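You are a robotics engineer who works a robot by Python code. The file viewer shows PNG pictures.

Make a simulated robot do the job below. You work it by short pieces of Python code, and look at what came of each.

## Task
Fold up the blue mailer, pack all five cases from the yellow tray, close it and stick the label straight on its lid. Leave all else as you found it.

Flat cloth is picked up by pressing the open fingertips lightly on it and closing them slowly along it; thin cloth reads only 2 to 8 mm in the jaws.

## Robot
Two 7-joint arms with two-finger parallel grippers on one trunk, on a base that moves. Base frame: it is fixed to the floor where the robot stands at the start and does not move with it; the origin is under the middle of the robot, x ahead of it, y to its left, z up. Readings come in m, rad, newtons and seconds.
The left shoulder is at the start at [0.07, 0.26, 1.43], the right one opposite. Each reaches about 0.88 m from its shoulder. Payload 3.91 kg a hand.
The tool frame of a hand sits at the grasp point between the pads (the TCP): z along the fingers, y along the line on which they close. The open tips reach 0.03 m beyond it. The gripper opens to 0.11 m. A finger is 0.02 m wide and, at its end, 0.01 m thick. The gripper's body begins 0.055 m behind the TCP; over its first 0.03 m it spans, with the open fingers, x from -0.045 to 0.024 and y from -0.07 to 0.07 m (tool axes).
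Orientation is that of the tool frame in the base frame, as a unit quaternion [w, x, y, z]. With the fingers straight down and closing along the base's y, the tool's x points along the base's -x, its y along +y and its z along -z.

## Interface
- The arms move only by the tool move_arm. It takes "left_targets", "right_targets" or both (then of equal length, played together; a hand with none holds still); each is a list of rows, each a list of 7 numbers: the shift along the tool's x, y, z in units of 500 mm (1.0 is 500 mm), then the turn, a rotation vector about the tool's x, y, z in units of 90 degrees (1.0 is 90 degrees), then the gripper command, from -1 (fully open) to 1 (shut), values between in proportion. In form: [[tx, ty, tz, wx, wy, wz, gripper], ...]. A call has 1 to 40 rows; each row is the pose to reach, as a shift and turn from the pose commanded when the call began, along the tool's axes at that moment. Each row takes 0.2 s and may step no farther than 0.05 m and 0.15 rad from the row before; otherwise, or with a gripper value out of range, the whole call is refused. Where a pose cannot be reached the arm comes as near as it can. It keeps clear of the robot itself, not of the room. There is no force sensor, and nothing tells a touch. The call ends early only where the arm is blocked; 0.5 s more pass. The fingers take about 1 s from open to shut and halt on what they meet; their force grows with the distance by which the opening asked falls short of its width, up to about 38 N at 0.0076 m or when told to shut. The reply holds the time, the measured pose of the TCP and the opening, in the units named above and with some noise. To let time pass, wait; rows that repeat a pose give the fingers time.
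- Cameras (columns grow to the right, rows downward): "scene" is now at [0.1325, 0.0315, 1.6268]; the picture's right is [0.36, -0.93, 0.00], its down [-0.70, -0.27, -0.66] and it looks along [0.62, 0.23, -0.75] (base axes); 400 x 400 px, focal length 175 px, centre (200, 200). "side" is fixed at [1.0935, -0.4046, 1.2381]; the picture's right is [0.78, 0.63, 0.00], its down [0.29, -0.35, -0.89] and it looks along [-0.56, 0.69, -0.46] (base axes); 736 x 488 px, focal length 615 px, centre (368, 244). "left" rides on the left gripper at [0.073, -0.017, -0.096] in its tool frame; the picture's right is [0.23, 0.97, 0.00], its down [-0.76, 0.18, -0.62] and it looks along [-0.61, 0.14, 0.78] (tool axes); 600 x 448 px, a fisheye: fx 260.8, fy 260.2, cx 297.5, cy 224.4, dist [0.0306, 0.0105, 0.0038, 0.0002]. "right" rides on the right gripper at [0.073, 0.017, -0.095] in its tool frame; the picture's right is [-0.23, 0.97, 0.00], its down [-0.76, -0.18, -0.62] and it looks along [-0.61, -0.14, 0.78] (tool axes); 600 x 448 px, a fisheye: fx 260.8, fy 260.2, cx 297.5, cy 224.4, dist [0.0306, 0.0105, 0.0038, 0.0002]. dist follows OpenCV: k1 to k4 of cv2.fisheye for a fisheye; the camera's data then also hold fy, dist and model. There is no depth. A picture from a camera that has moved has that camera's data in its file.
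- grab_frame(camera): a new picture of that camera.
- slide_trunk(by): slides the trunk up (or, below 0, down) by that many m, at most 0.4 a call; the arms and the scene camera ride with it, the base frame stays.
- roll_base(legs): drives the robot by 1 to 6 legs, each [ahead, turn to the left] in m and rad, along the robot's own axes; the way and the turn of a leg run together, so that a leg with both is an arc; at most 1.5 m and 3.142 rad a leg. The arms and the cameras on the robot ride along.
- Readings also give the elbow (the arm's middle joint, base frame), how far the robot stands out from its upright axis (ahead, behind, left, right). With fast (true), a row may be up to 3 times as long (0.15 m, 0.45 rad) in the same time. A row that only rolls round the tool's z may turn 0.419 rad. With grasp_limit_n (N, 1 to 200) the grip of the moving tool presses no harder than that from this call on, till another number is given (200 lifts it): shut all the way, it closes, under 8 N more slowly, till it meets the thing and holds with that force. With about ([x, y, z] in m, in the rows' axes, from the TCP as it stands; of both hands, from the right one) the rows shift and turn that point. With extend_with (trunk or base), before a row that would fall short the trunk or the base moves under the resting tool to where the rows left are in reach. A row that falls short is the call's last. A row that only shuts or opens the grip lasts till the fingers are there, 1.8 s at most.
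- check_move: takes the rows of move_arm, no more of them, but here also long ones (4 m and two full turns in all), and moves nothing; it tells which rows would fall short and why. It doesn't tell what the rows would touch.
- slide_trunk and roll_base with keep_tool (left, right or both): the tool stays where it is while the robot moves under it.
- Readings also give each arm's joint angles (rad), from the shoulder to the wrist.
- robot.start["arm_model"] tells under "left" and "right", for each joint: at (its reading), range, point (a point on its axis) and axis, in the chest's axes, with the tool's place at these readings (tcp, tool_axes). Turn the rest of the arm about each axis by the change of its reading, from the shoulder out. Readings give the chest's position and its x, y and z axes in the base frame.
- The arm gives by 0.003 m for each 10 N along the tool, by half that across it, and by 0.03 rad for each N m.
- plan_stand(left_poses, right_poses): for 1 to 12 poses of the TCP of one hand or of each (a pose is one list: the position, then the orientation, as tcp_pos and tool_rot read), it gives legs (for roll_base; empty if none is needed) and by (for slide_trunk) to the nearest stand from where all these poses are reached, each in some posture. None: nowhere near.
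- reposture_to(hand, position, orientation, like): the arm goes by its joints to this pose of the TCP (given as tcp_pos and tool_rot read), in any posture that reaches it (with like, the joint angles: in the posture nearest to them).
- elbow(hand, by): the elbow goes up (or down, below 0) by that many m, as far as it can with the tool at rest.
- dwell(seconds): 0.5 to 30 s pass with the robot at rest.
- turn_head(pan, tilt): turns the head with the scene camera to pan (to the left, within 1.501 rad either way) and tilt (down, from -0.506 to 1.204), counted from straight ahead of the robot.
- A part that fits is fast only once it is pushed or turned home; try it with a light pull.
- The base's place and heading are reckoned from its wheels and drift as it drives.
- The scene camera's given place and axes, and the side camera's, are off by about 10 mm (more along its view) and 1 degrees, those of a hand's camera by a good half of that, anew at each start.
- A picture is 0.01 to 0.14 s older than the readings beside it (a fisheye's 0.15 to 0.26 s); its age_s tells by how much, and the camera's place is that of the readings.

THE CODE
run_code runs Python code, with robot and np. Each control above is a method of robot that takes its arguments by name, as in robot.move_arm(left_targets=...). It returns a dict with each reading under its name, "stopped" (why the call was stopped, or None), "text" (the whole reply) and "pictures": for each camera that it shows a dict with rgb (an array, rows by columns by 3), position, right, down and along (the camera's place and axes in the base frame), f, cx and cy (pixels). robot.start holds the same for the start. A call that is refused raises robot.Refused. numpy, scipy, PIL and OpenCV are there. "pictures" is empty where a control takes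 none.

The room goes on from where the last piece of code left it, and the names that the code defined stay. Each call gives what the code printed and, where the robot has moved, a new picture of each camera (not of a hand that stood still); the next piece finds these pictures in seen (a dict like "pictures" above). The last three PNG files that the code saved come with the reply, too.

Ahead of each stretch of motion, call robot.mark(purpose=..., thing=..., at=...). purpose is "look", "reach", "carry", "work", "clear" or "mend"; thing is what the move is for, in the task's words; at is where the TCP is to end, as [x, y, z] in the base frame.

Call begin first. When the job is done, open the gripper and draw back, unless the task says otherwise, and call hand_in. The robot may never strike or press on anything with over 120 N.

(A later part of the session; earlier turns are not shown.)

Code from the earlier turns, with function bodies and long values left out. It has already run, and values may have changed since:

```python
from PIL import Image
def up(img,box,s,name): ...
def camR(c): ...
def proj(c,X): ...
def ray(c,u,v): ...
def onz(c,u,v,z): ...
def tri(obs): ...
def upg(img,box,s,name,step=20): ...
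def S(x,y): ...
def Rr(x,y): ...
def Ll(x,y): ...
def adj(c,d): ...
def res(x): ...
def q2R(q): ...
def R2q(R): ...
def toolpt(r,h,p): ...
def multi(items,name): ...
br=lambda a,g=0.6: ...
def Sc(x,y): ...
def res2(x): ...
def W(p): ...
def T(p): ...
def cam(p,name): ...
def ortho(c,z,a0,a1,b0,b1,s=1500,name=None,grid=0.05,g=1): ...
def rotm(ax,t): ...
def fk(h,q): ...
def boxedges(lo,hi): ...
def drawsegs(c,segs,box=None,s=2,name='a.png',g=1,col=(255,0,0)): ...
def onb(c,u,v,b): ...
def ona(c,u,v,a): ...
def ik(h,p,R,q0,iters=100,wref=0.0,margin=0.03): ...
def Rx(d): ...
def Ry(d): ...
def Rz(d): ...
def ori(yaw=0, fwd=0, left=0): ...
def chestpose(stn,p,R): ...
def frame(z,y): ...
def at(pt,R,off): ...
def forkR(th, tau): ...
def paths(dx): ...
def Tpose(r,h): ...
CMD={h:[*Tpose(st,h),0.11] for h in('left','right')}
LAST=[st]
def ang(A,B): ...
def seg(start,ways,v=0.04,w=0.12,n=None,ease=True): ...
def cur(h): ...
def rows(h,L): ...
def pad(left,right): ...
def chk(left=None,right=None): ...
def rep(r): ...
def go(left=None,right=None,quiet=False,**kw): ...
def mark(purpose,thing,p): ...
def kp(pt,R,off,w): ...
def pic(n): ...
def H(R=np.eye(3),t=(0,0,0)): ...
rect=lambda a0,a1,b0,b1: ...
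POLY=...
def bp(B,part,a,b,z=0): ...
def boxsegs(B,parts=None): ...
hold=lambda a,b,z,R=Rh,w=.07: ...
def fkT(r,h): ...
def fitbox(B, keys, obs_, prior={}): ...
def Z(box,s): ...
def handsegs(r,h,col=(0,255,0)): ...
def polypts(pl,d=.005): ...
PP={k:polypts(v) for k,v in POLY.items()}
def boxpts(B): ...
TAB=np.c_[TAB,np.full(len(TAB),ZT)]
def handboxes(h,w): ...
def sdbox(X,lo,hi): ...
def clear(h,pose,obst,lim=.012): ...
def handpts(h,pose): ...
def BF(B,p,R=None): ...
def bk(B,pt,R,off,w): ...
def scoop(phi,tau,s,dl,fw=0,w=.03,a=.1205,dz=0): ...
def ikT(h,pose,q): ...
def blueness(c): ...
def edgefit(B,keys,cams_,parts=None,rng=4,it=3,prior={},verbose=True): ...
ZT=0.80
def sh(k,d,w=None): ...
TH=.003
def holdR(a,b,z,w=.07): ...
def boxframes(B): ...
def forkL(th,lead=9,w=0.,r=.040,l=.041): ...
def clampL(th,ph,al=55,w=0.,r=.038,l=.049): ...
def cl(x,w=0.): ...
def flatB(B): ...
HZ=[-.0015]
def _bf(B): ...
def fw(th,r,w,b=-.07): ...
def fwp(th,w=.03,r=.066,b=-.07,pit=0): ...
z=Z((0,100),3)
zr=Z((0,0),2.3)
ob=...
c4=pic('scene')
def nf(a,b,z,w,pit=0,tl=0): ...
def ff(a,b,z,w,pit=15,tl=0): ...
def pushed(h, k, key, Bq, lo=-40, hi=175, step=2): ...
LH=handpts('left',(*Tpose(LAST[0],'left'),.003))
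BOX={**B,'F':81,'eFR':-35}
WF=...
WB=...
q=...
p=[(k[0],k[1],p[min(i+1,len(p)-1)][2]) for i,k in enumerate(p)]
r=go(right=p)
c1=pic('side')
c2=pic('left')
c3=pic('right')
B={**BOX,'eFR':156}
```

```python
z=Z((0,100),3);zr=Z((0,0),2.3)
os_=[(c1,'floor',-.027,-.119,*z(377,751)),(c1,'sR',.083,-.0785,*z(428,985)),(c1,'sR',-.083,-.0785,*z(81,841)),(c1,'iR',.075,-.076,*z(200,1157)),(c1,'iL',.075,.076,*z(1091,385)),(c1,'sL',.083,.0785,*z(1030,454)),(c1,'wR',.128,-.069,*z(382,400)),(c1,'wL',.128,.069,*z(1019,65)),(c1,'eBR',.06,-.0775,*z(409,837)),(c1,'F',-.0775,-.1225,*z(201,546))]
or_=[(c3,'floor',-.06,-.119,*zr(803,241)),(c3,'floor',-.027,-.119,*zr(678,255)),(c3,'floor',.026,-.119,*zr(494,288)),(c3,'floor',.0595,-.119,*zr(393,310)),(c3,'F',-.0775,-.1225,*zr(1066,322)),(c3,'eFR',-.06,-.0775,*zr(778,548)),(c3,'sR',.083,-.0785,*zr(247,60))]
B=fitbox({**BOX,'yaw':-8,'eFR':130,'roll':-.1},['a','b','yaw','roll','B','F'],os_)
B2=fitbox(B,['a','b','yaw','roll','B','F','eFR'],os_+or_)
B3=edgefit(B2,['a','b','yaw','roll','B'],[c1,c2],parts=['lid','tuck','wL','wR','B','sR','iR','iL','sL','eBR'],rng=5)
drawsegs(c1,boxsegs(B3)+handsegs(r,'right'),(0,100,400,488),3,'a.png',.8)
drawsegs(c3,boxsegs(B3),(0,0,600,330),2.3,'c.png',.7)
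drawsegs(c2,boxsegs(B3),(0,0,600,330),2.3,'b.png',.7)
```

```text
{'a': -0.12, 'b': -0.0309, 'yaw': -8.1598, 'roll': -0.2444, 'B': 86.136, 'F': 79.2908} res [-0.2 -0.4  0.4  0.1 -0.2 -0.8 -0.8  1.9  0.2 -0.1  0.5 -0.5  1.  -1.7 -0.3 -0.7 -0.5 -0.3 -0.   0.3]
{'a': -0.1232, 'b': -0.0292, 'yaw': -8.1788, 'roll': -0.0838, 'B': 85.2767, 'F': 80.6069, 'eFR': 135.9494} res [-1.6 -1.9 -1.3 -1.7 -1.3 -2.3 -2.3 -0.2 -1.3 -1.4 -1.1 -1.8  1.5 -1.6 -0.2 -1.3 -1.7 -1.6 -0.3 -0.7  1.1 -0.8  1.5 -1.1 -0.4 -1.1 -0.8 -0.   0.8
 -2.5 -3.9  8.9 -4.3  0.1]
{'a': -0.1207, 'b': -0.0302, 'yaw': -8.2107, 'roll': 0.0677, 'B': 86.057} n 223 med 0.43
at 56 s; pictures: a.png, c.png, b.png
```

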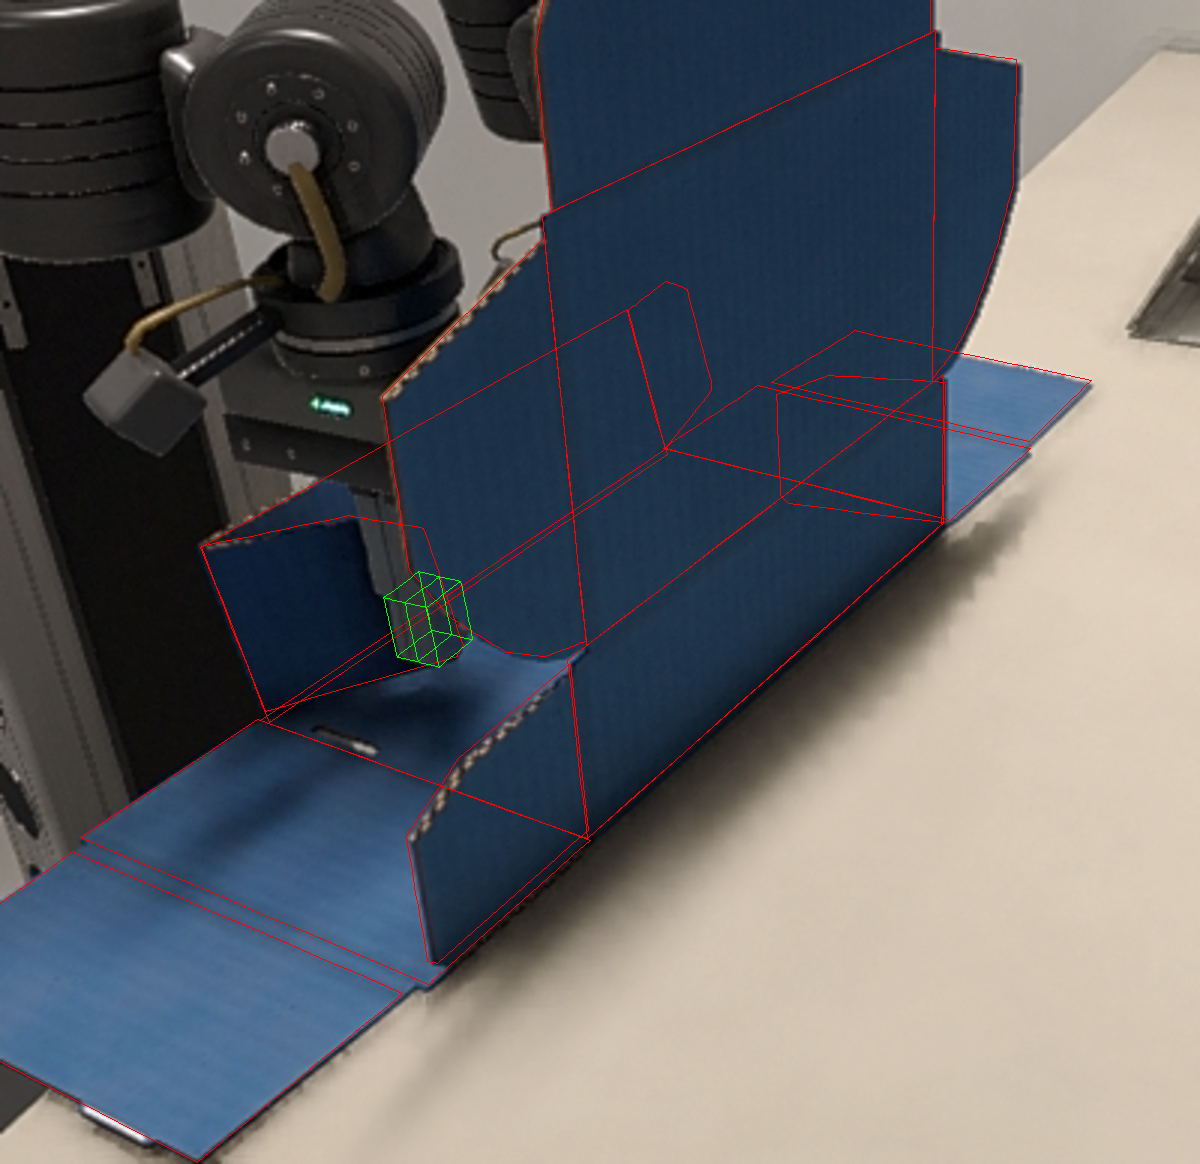

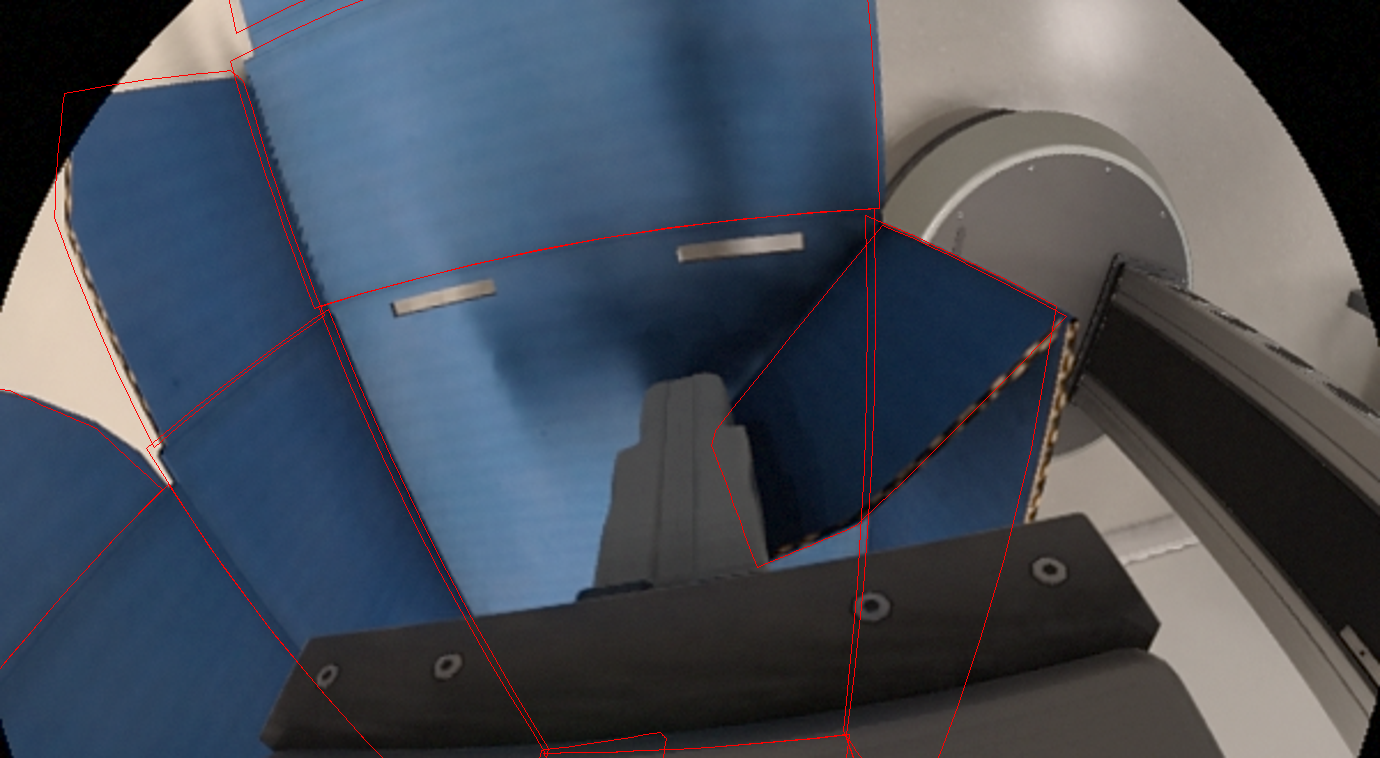

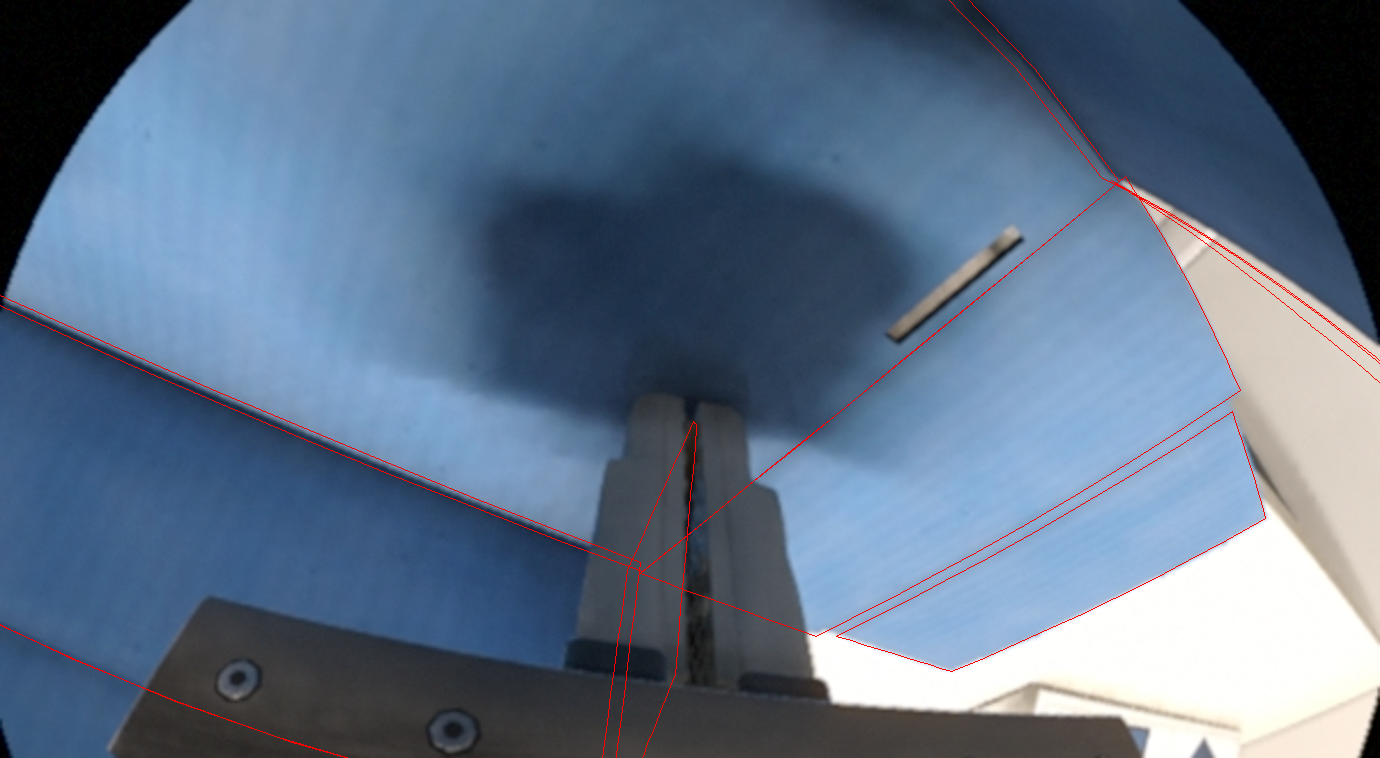

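```python
BOX={**B3,'roll':0,'F':80,'eFR':63,'eBR':0,'eBL':103}
def tc(a,b,z,w,pit=8,tl=0): return bk(BOX,[a,b,z],ori(90,pit,tl),[0,0,.03],w)
WB=[tc(-.012,-.105,.025,0,3),tc(.012,-.165,.024,.02,9,4),ff(.065,-.218,.031,.06,15,10),ff(.104,-.220,.031,.075,15,12),ff(.104,-.190,.031,.075,15,12),ff(.068,-.186,.028,.065,14,9),tc(.002,-.170,.02,.05,11,4),tc(0,-.135,.016,.04,9),tc(0,-.098,.014,.045,8),tc(.001,-.074,.013,.075,7),tc(.002,-.066,.013,.11,6)]
q=np.array(LAST[0]['right_joint angles'])
for k in WB:
    q,e=ikT('right',k,q);o=boxpts(BOX);o.pop('eBR');o.pop('eFR');print('%.3f'%e,np.round(q,2),pushed('right',k,'eBR',BOX),pushed('right',k,'eFR',BOX,lo=50),clear('right',k,{**o,'L':LH},.011))
```

```text
0.000 [ 0.38 -0.04 -0.24  1.16 -0.55 -1.47 -1.  ] None 114 []
0.000 [ 0.4   0.02 -0.09  1.11 -0.63 -1.32 -1.09] 64 64 []
0.000 [ 0.46  0.08  0.08  0.97 -0.72 -1.14 -1.17] None None []
0.000 [ 0.59  0.08  0.06  0.74 -0.64 -1.05 -1.26] None None ['iR:f+ 9']
0.000 [ 0.55  0.04  0.03  0.8  -0.62 -1.07 -1.22] 46 None ['wR:body 8', 'wR:body2 3', 'sR:f+ 9']
0.000 [ 0.44  0.04  0.01  1.   -0.65 -1.17 -1.17] 24 None ['sR:f+ 10']
0.000 [ 0.35  0.04 -0.08  1.18 -0.62 -1.29 -1.1 ] 58 58 []
0.000 [ 0.36  0.03 -0.27  1.17 -0.51 -1.33 -1.04] 88 88 []
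0.000 [ 0.37 -0.01 -0.34  1.15 -0.46 -1.34 -1.  ] 124 128 ['floor:f+ 11']
0.000 [ 0.39 -0.04 -0.39  1.12 -0.43 -1.35 -0.99] 150 152 ['floor:f+ 8']
0.000 [ 0.4  -0.06 -0.39  1.09 -0.43 -1.36 -0.98] 168 166 ['floor:f+ 7', 'L:wrist 8']
at 56 s; pictures: none, as the robot has not moved
```

```python
import inspect
print(BOX)
for h in ('left','right'):
    print(h, np.round(CMD[h][0],4), CMD[h][2]); print(np.round(CMD[h][1],3))
for k in WB: print(np.round(k[0],4), np.round(k[1][:,2],2), np.round(k[1][:,1],2), k[2])
print(POLY)
cs=pic('side'); cr=pic('right'); cl=pic('left')
drawsegs(cs,boxsegs(BOX),(0,100,500,488),2.4,'a.png')
Image.fromarray(cr['rgb']).resize((1200,896),Image.BICUBIC).save('b.png')
Image.fromarray(cl['rgb']).resize((1200,896),Image.BICUBIC).save('c.png')
```

```text
{'a': -0.12074694942316647, 'b': -0.030184990855759333, 'yaw': -8.210654866614824, 'z': 0.8032, 'F': 80, 'B': 86.0570196341895, 'lid': -0.009626356083552005, 'tuck': 0, 'wL': 0, 'wR': 0, 'eFL': -20, 'eFR': 63, 'eBL': 103, 'eBR': 0, 'sL': 0, 'sR': 0, 'iL': 0, 'iR': 0, 'pitch': 0, 'roll': 0}
left [-0.094   0.0627  0.8267] 0.0
[[-0.94  -0.232  0.252]
 [-0.224  0.973  0.06 ]
 [-0.259  0.    -0.966]]
right [-0.158  -0.1103  0.8582] 0.0
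[[-0.045 -0.999  0.   ]
 [-0.999  0.045  0.   ]
 [-0.     0.    -1.   ]]
[-0.1492 -0.1322  0.8582] [ 0.05 -0.01 -1.  ] [-0.99  0.14 -0.05] 0
[-0.1374 -0.1966  0.8568] [ 0.16  0.05 -0.99] [-0.98  0.15 -0.16] 0.02
[-0.1244 -0.2536  0.8551] [ 0.28  0.13 -0.95] [-0.95  0.18 -0.25] 0.06
[-0.0933 -0.2605  0.8531] [ 0.28  0.16 -0.94] [-0.95  0.19 -0.25] 0.075
[-0.0891 -0.2308  0.8531] [ 0.28  0.16 -0.94] [-0.95  0.19 -0.25] 0.075
[-0.1189 -0.2217  0.8522] [ 0.26  0.12 -0.96] [-0.95  0.18 -0.24] 0.065
[-0.149  -0.1999  0.8526] [ 0.2   0.04 -0.98] [-0.97  0.15 -0.19] 0.05
[-0.1447 -0.1631  0.8488] [ 0.15 -0.02 -0.99] [-0.98  0.14 -0.16] 0.04
[-0.1389 -0.1266  0.8469] [ 0.14 -0.02 -0.99] [-0.98  0.14 -0.14] 0.045
[-0.1339 -0.103   0.846 ] [ 0.12 -0.02 -0.99] [-0.98  0.14 -0.12] 0.075
[-0.1313 -0.0953  0.846 ] [ 0.1  -0.01 -0.99] [-0.98  0.14 -0.1 ] 0.11
{'floor': [(-0.0815, -0.1255), (0.0815, -0.1255), (0.0815, 0.1255), (-0.0815, 0.1255)], 'F': [(-0.0775, -0.1235), (0, -0.1235), (0, 0.1235), (-0.0775, 0.1235)], 'B': [(0, -0.1235), (0.0785, -0.1235), (0.0785, 0.1235), (0, 0.1235)], 'lid': [(0, -0.114), (0.158, -0.114), (0.158, 0.114), (0, 0.114)], 'tuck': [(0, -0.11), (0.05, -0.11), (0.065, -0.104), (0.071, -0.089), (0.071, 0.089), (0.065, 0.104), (0.05, 0.11), (0, 0.11)], 'wL': [(0.002, 0), (0.008, 0.02), (0.02, 0.036), (0.045, 0.056), (0.07, 0.069), (0.128, 0.069), (0.151, 0)], 'eFL': [(-0.003, 0), (-0.003, 0.074), (-0.007, 0.0775), (-0.06, 0.0775), (-0.073, 0.053), (-0.0765, 0)], 'eBL': [(0.003, 0), (0.003, 0.074), (0.007, 0.0775), (0.06, 0.0775), (0.073, 0.053), (0.0765, 0)], 'sL': [(-0.083, 0), (0.083, 0), (0.083, 0.0785), (-0.083, 0.0785)], 'iL': [(-0.0785, 0), (0.0785, 0), (0.075, 0.076), (-0.075, 0.076)], 'wR': [(0.002, 0), (0.008, -0.02), (0.02, -0.036), (0.045, -0.056), (0.07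, -0.069), (0.128, -0.069), (0.151, 0)], 'eFR': [(-0.003, 0), (-0.003, -0.074), (-0.007, -0.0775), (-0.06, -0.0775), (-0.073, -0.053), (-0.0765, 0)], 'eBR': [(0.003, 0), (0.003, -0.074), (0.007, -0.0775), (0.06, -0.0775), (0.073, -0.053), (0.0765, 0)], 'sR': [(-0.083, 0), (0.083, 0), (0.083, -0.0785), (-0.083, -0.0785)], 'iR': [(-0.0785, 0), (0.0785, 0), (0.075, -0.076), (-0.075, -0.076)]}
at 56 s; pictures: a.png, b.png, c.png
```

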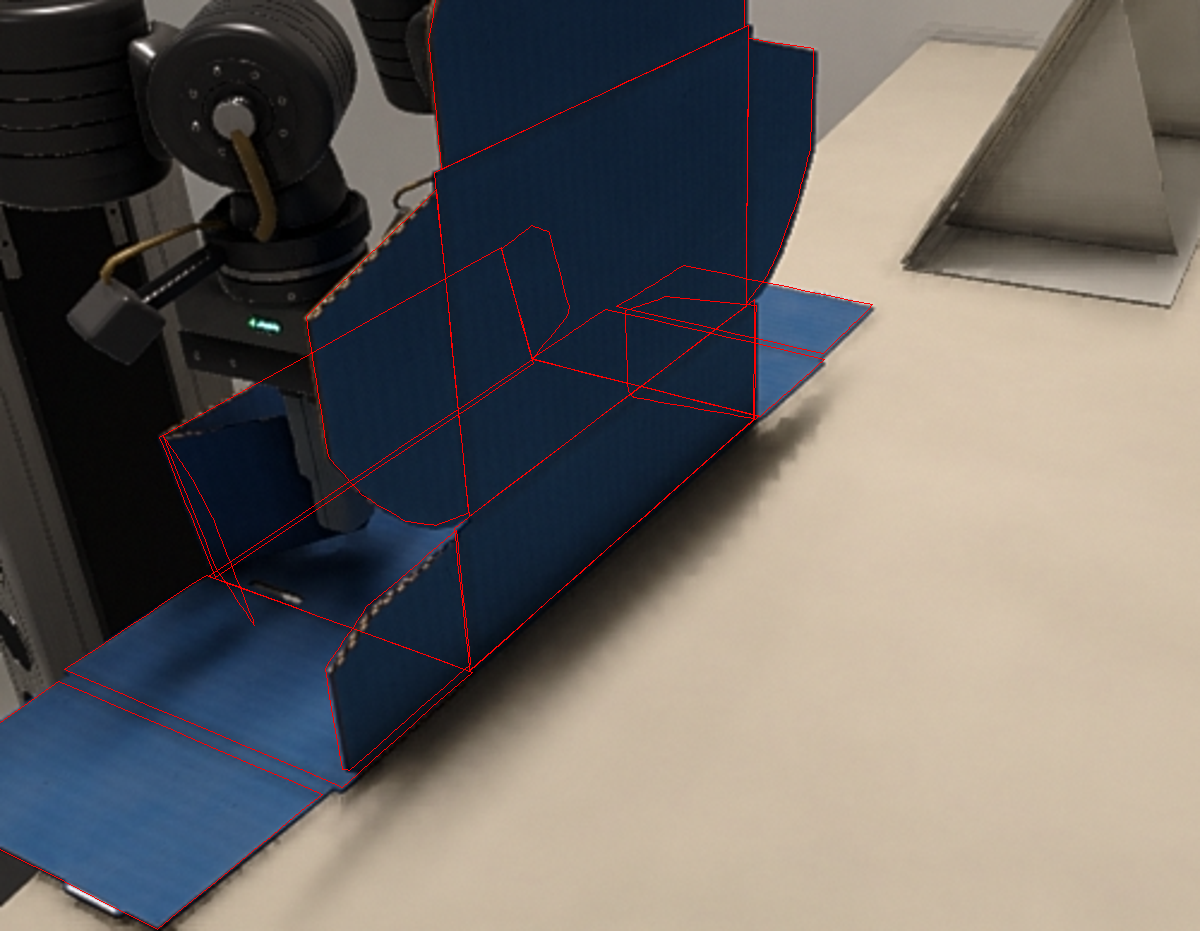

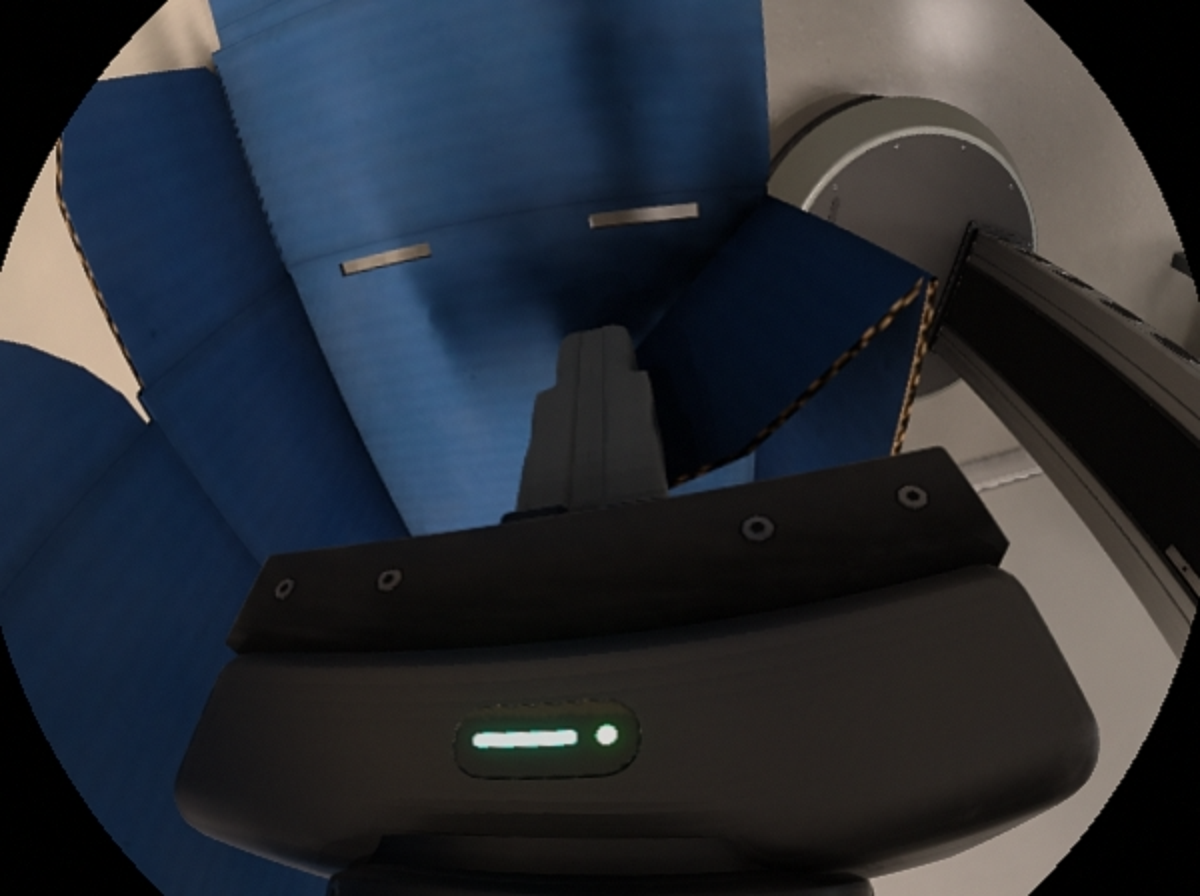

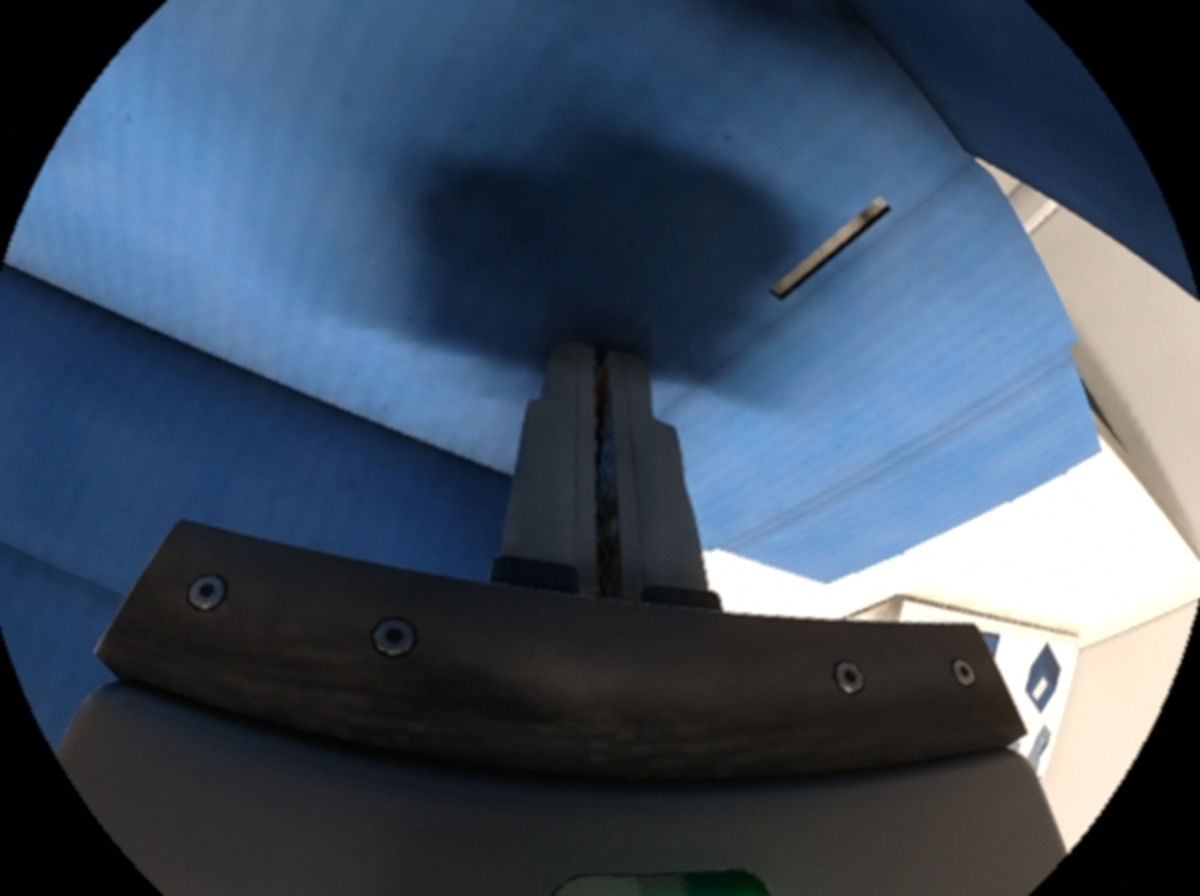

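```python
Rr=seg(cur('right'),WB[:9],v=.028,w=.12)
Ll=seg(cur('left'),[sh(cur('left'),[0,0,-.003])],n=2)
print(len(Rr)); chk(Ll,Rr)
mark('work','blue mailer: fold in the right ears',WB[8][0])
r=go(Ll,Rr)
cs=pic('side'); cr=pic('right')
drawsegs(cs,boxsegs({**BOX,'eFR':95,'eBR':95}),(0,100,500,488),2.4,'a.png')
Image.fromarray(br(cr['rgb'],.7)).resize((1200,896),Image.BICUBIC).save('b.png')
```

```text
14
check: every row is in reach
t 59.4 stopped None chest z 1.4307
  left [-0.093   0.0631  0.8348] off mm [ 1.   0.4 11.1] deg [ 1.  -0.2 -0.1] w 0.0022 q [ 0.34 -0.11 -0.72  1.09  0.55 -1.33  0.78] el [-0.32  0.28  1.08]
  right [-0.1394 -0.1284  0.8488] off mm [-0.5 -1.8  1.9] deg [ 0.  -0.4  0. ] w 0.0447 q [ 0.37 -0.01 -0.34  1.16 -0.46 -1.34 -1.  ] el [-0.47 -0.14  1.09]
at 59 s; pictures: scene, right, side, a.png, b.png
```

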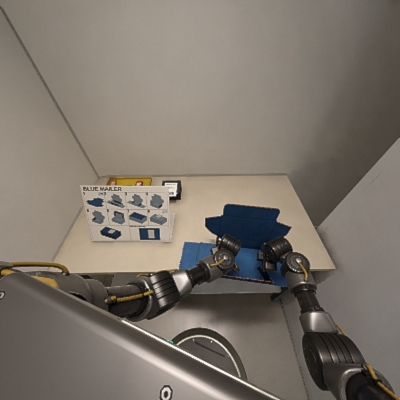

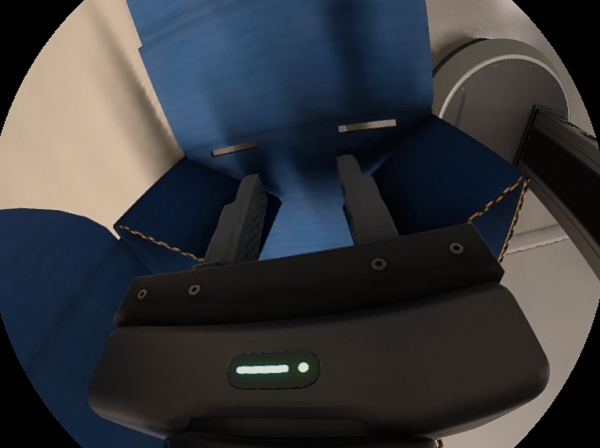

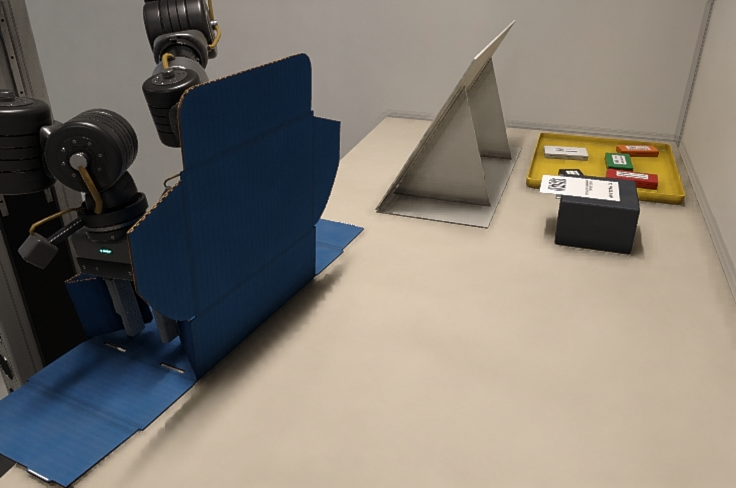

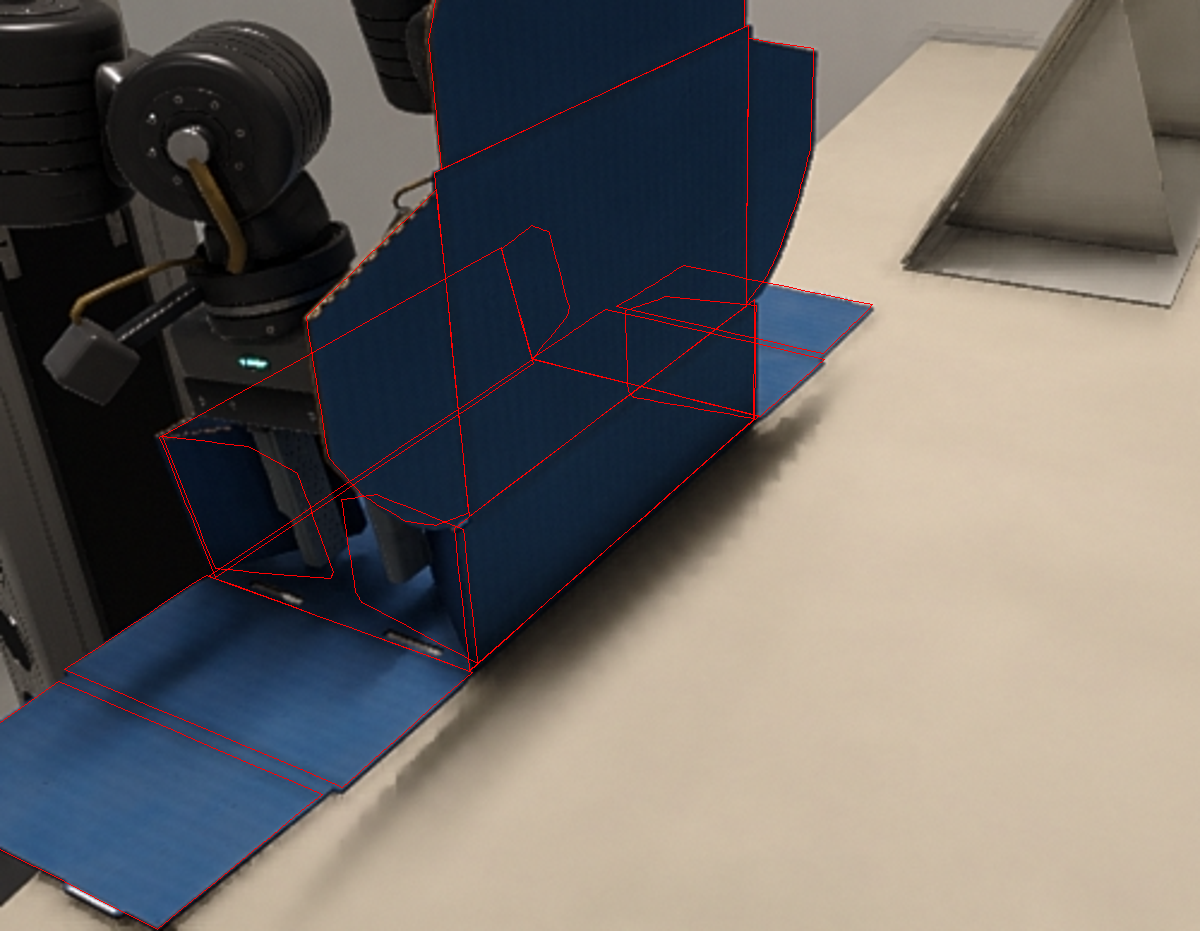

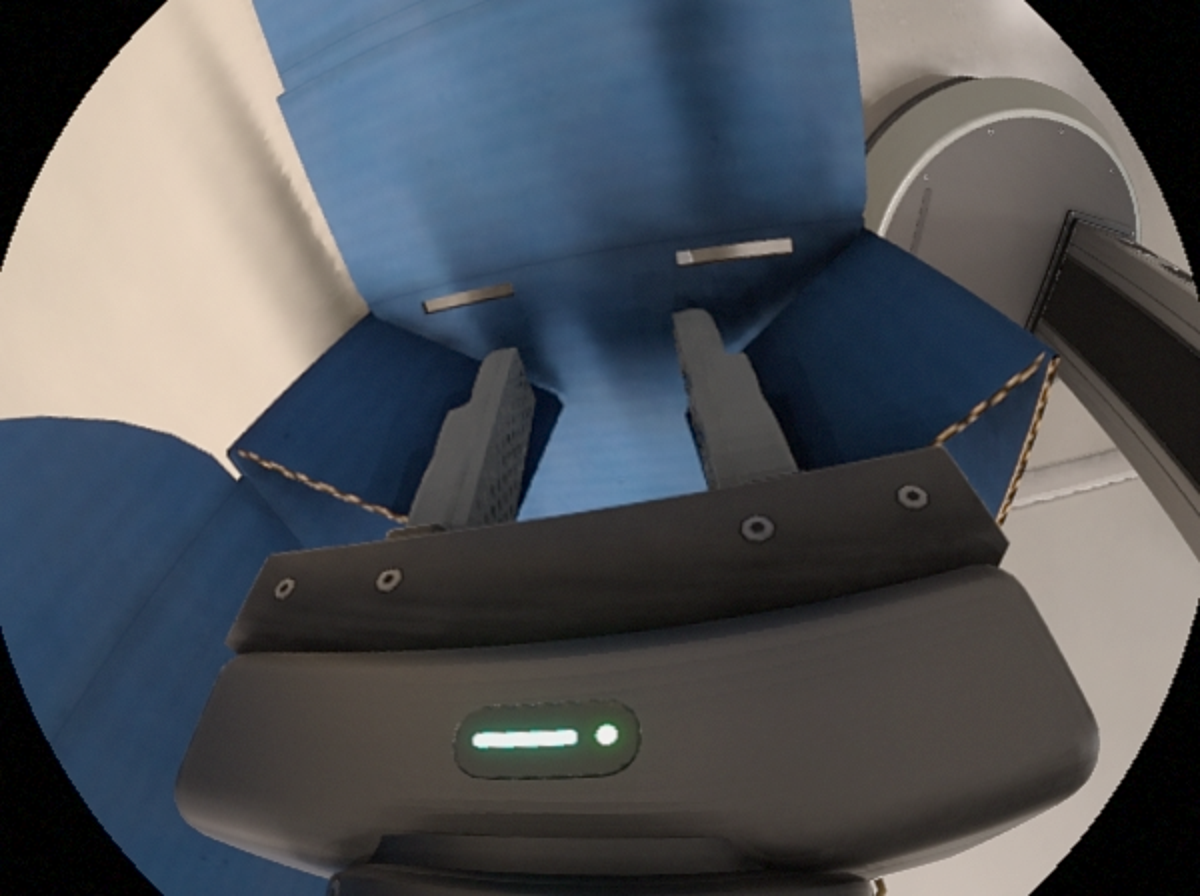

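```python
k10=sh(WB[10],[0,-.004,0])
Rr=seg(cur('right'),[sh(WB[9],[0,0,0],.09),k10],v=.012,w=.1)
Rr+= [k10]
print(len(Rr),[round(k[2],3) for k in Rr])
mark('work','blue mailer: crease the right ears',k10[0])
r=go(None,Rr)
cs=pic('side'); cr=pic('right')
drawsegs(cs,boxsegs({**BOX,'eFR':165,'eBR':165}),(0,100,500,488),2.4,'a.png')
drawsegs(cr,boxsegs({**BOX,'eFR':165,'eBR':165}),None,2,'b.png',.7)
```

```text
5 [0.054, 0.074, 0.099, 0.11, 0.11]
t 60.5 stopped None chest z 1.4307
  left [-0.093   0.0631  0.8348] off mm [ 1.   0.4 11.1] deg [ 1.  -0.2 -0.1] w 0.0022 q [ 0.34 -0.11 -0.72  1.09  0.55 -1.33  0.78] el [-0.32  0.28  1.08]
  right [-0.1313 -0.1009  0.8453] off mm [-0.  -1.5 -0.7] deg [ 0.1 -0.4 -0.2] w 0.1094 q [ 0.4  -0.05 -0.39  1.09 -0.43 -1.35 -0.98] el [-0.45 -0.13  1.09]
at 61 s; pictures: scene, right, side, a.png, b.png
```

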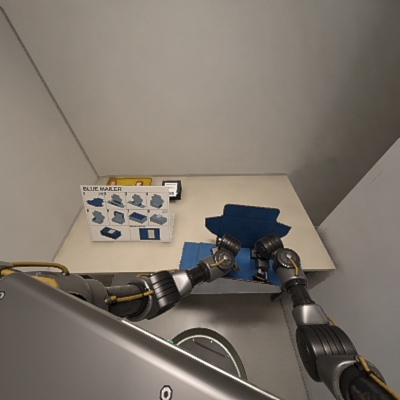

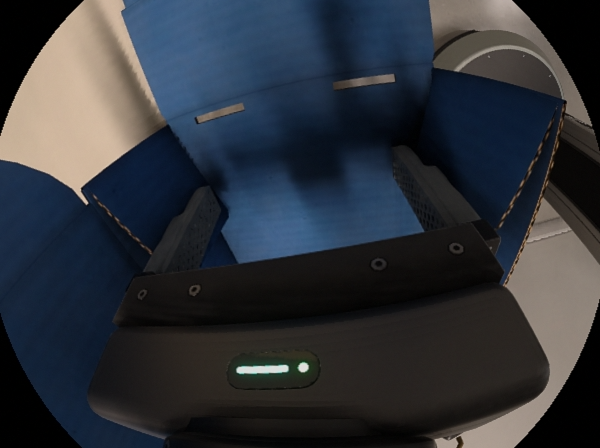

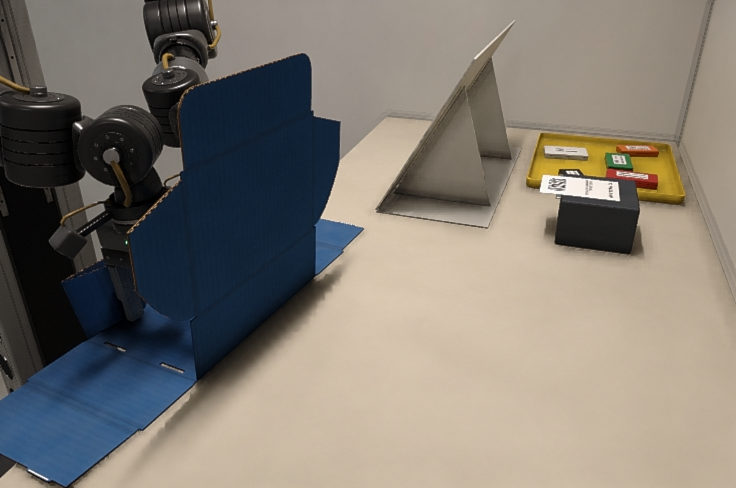

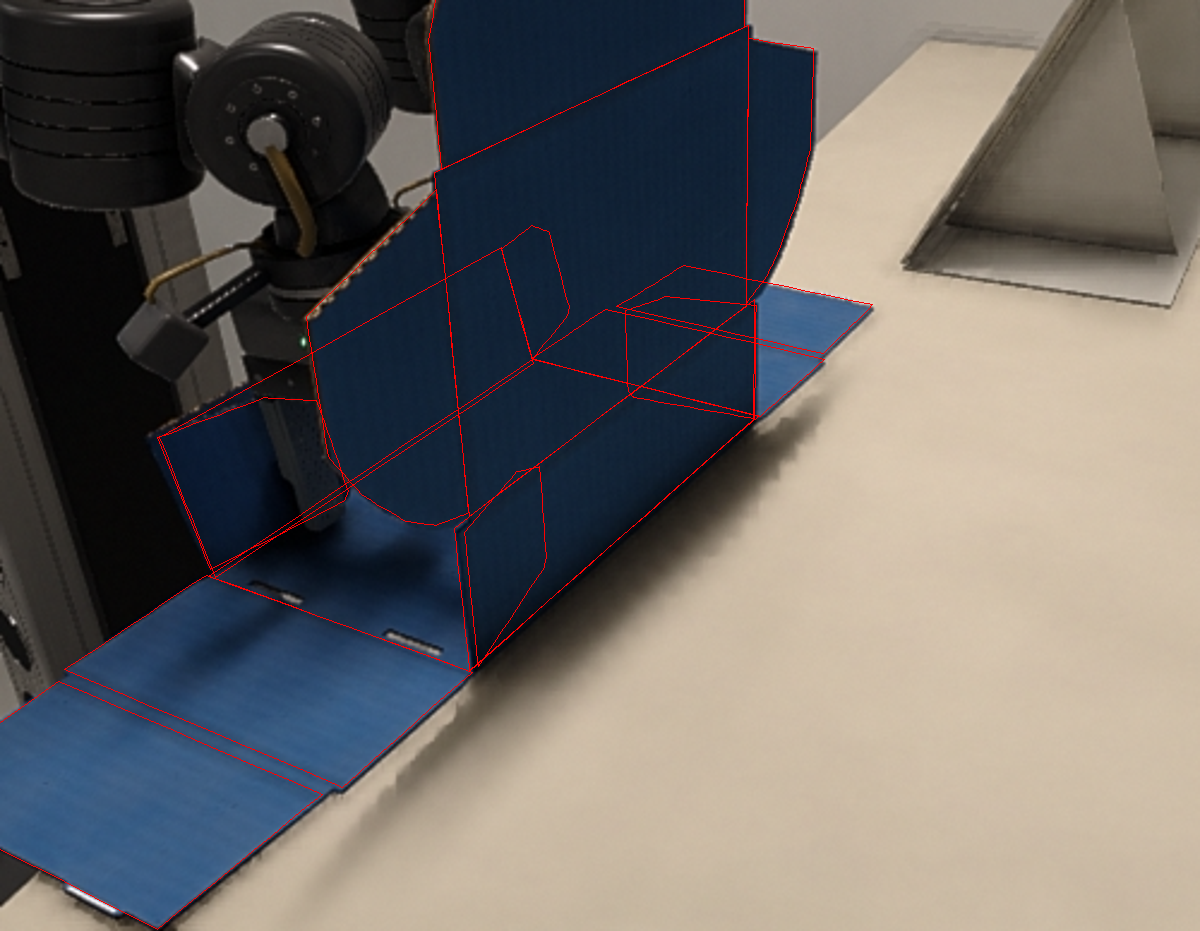

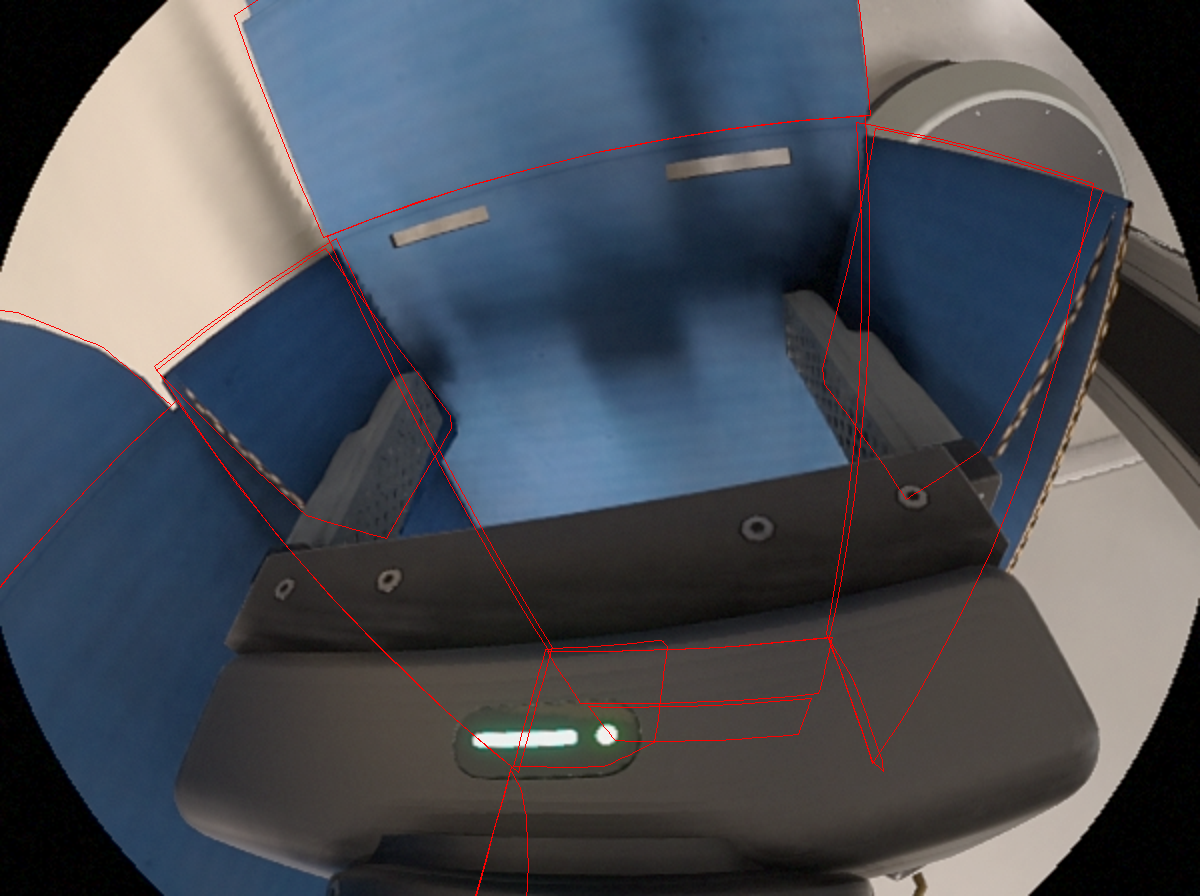

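```python
print(HZ,TH,ZT); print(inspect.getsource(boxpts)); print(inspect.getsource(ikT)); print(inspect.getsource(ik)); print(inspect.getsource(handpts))
BOX.update(F=78,eFR=80,eBR=80)
def toF(B,p):
    M=boxframes(B)['floor'];return M[:3,:3].T@(np.array(p)-M[:3,3])
k=cur('right');print(toF(BOX,k[0]+k[1][:,2]*.03))
def tp(a,b,z,w,yaw,pit,tl=0): return bk(BOX,[a,b,z],ori(yaw,pit,tl),[0,0,.03],w)
W1=[tp(0,-.085,.016,.06,90,7),tp(-.002,-.13,.02,.03,88,8),tp(-.01,-.185,.025,.0,75,14),tp(-.06,-.23,.028,0,40,35),tp(-.105,-.243,.012,0,8,55),tp(-.098,-.243,-.015,0,0,60),tp(-.043,-.243,-.043,0,0,60)]
Rr=seg(cur('right'),W1,v=.035,w=.14)
ob=boxpts(BOX)
print(type(ob))
for k in Rr: print(np.round(toF(BOX,k[0]+k[1][:,2]*.03),3),round(k[2],3),clear('right',k,{**ob,'tab':TAB},.008))
chk(None,Rr)
```

```text
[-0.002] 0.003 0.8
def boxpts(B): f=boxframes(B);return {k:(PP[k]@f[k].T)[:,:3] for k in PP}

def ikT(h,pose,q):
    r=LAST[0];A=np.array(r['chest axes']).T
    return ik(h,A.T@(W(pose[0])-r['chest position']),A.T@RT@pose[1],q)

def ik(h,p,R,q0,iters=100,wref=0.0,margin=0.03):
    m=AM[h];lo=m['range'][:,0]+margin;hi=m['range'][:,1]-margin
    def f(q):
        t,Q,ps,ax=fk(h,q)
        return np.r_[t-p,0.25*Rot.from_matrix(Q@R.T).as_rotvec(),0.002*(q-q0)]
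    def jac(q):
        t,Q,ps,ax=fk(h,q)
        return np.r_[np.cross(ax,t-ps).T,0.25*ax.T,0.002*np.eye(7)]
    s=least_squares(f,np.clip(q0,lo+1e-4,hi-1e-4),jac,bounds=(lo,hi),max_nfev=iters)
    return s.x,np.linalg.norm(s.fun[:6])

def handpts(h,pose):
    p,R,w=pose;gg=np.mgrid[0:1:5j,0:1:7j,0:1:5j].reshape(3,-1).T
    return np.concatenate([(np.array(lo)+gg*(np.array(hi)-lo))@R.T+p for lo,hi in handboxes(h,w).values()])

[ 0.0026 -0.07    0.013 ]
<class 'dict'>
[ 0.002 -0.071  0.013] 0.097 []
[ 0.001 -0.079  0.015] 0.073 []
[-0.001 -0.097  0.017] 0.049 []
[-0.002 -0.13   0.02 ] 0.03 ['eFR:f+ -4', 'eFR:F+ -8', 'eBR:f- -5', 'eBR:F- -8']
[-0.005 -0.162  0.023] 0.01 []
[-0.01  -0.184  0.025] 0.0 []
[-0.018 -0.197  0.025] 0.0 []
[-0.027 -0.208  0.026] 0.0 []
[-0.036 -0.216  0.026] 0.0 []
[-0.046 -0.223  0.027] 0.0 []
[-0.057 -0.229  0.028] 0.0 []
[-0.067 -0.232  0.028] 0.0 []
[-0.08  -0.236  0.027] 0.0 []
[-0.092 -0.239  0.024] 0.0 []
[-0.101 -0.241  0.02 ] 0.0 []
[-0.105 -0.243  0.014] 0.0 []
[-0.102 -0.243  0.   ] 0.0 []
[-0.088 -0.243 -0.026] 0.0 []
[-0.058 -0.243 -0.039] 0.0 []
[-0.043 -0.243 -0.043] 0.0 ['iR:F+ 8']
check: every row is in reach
at 61 s; pictures: scene, side
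```

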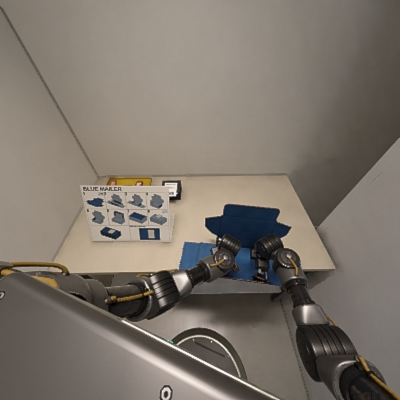

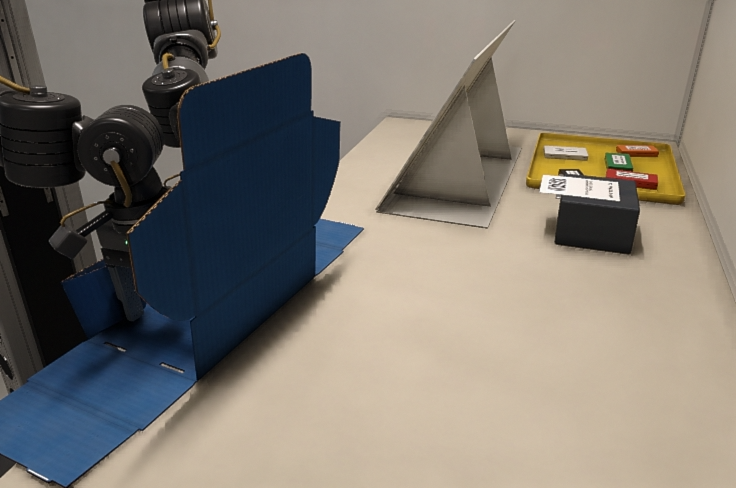

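```python
mark('reach','blue mailer: right side wall',W1[-1][0])
r=go(None,Rr[:8]); REST=Rr[8:]
cs=pic('side'); cr=pic('right')
drawsegs(cs,boxsegs(BOX),(0,230,300,488),4,'a.png',.7)
drawsegs(cr,boxsegs(BOX),None,2,'b.png',.7)
```

```text
t 62.6 stopped None chest z 1.4303
  left [-0.0931  0.063   0.8348] off mm [ 0.9  0.3 11.1] deg [ 1.  -0.2 -0.1] w 0.0022 q [ 0.34 -0.11 -0.72  1.09  0.55 -1.33  0.78] el [-0.32  0.28  1.08]
  right [-0.1887 -0.2327  0.8557] off mm [-0.8 -2.1 -1.4] deg [ 0.  -0.2  0.2] w 0.0 q [ 0.14  0.06 -0.02  1.44 -0.39 -1.19 -0.9 ] el [-0.55 -0.14  1.06]
at 63 s; pictures: scene, right, side, a.png, b.png
```

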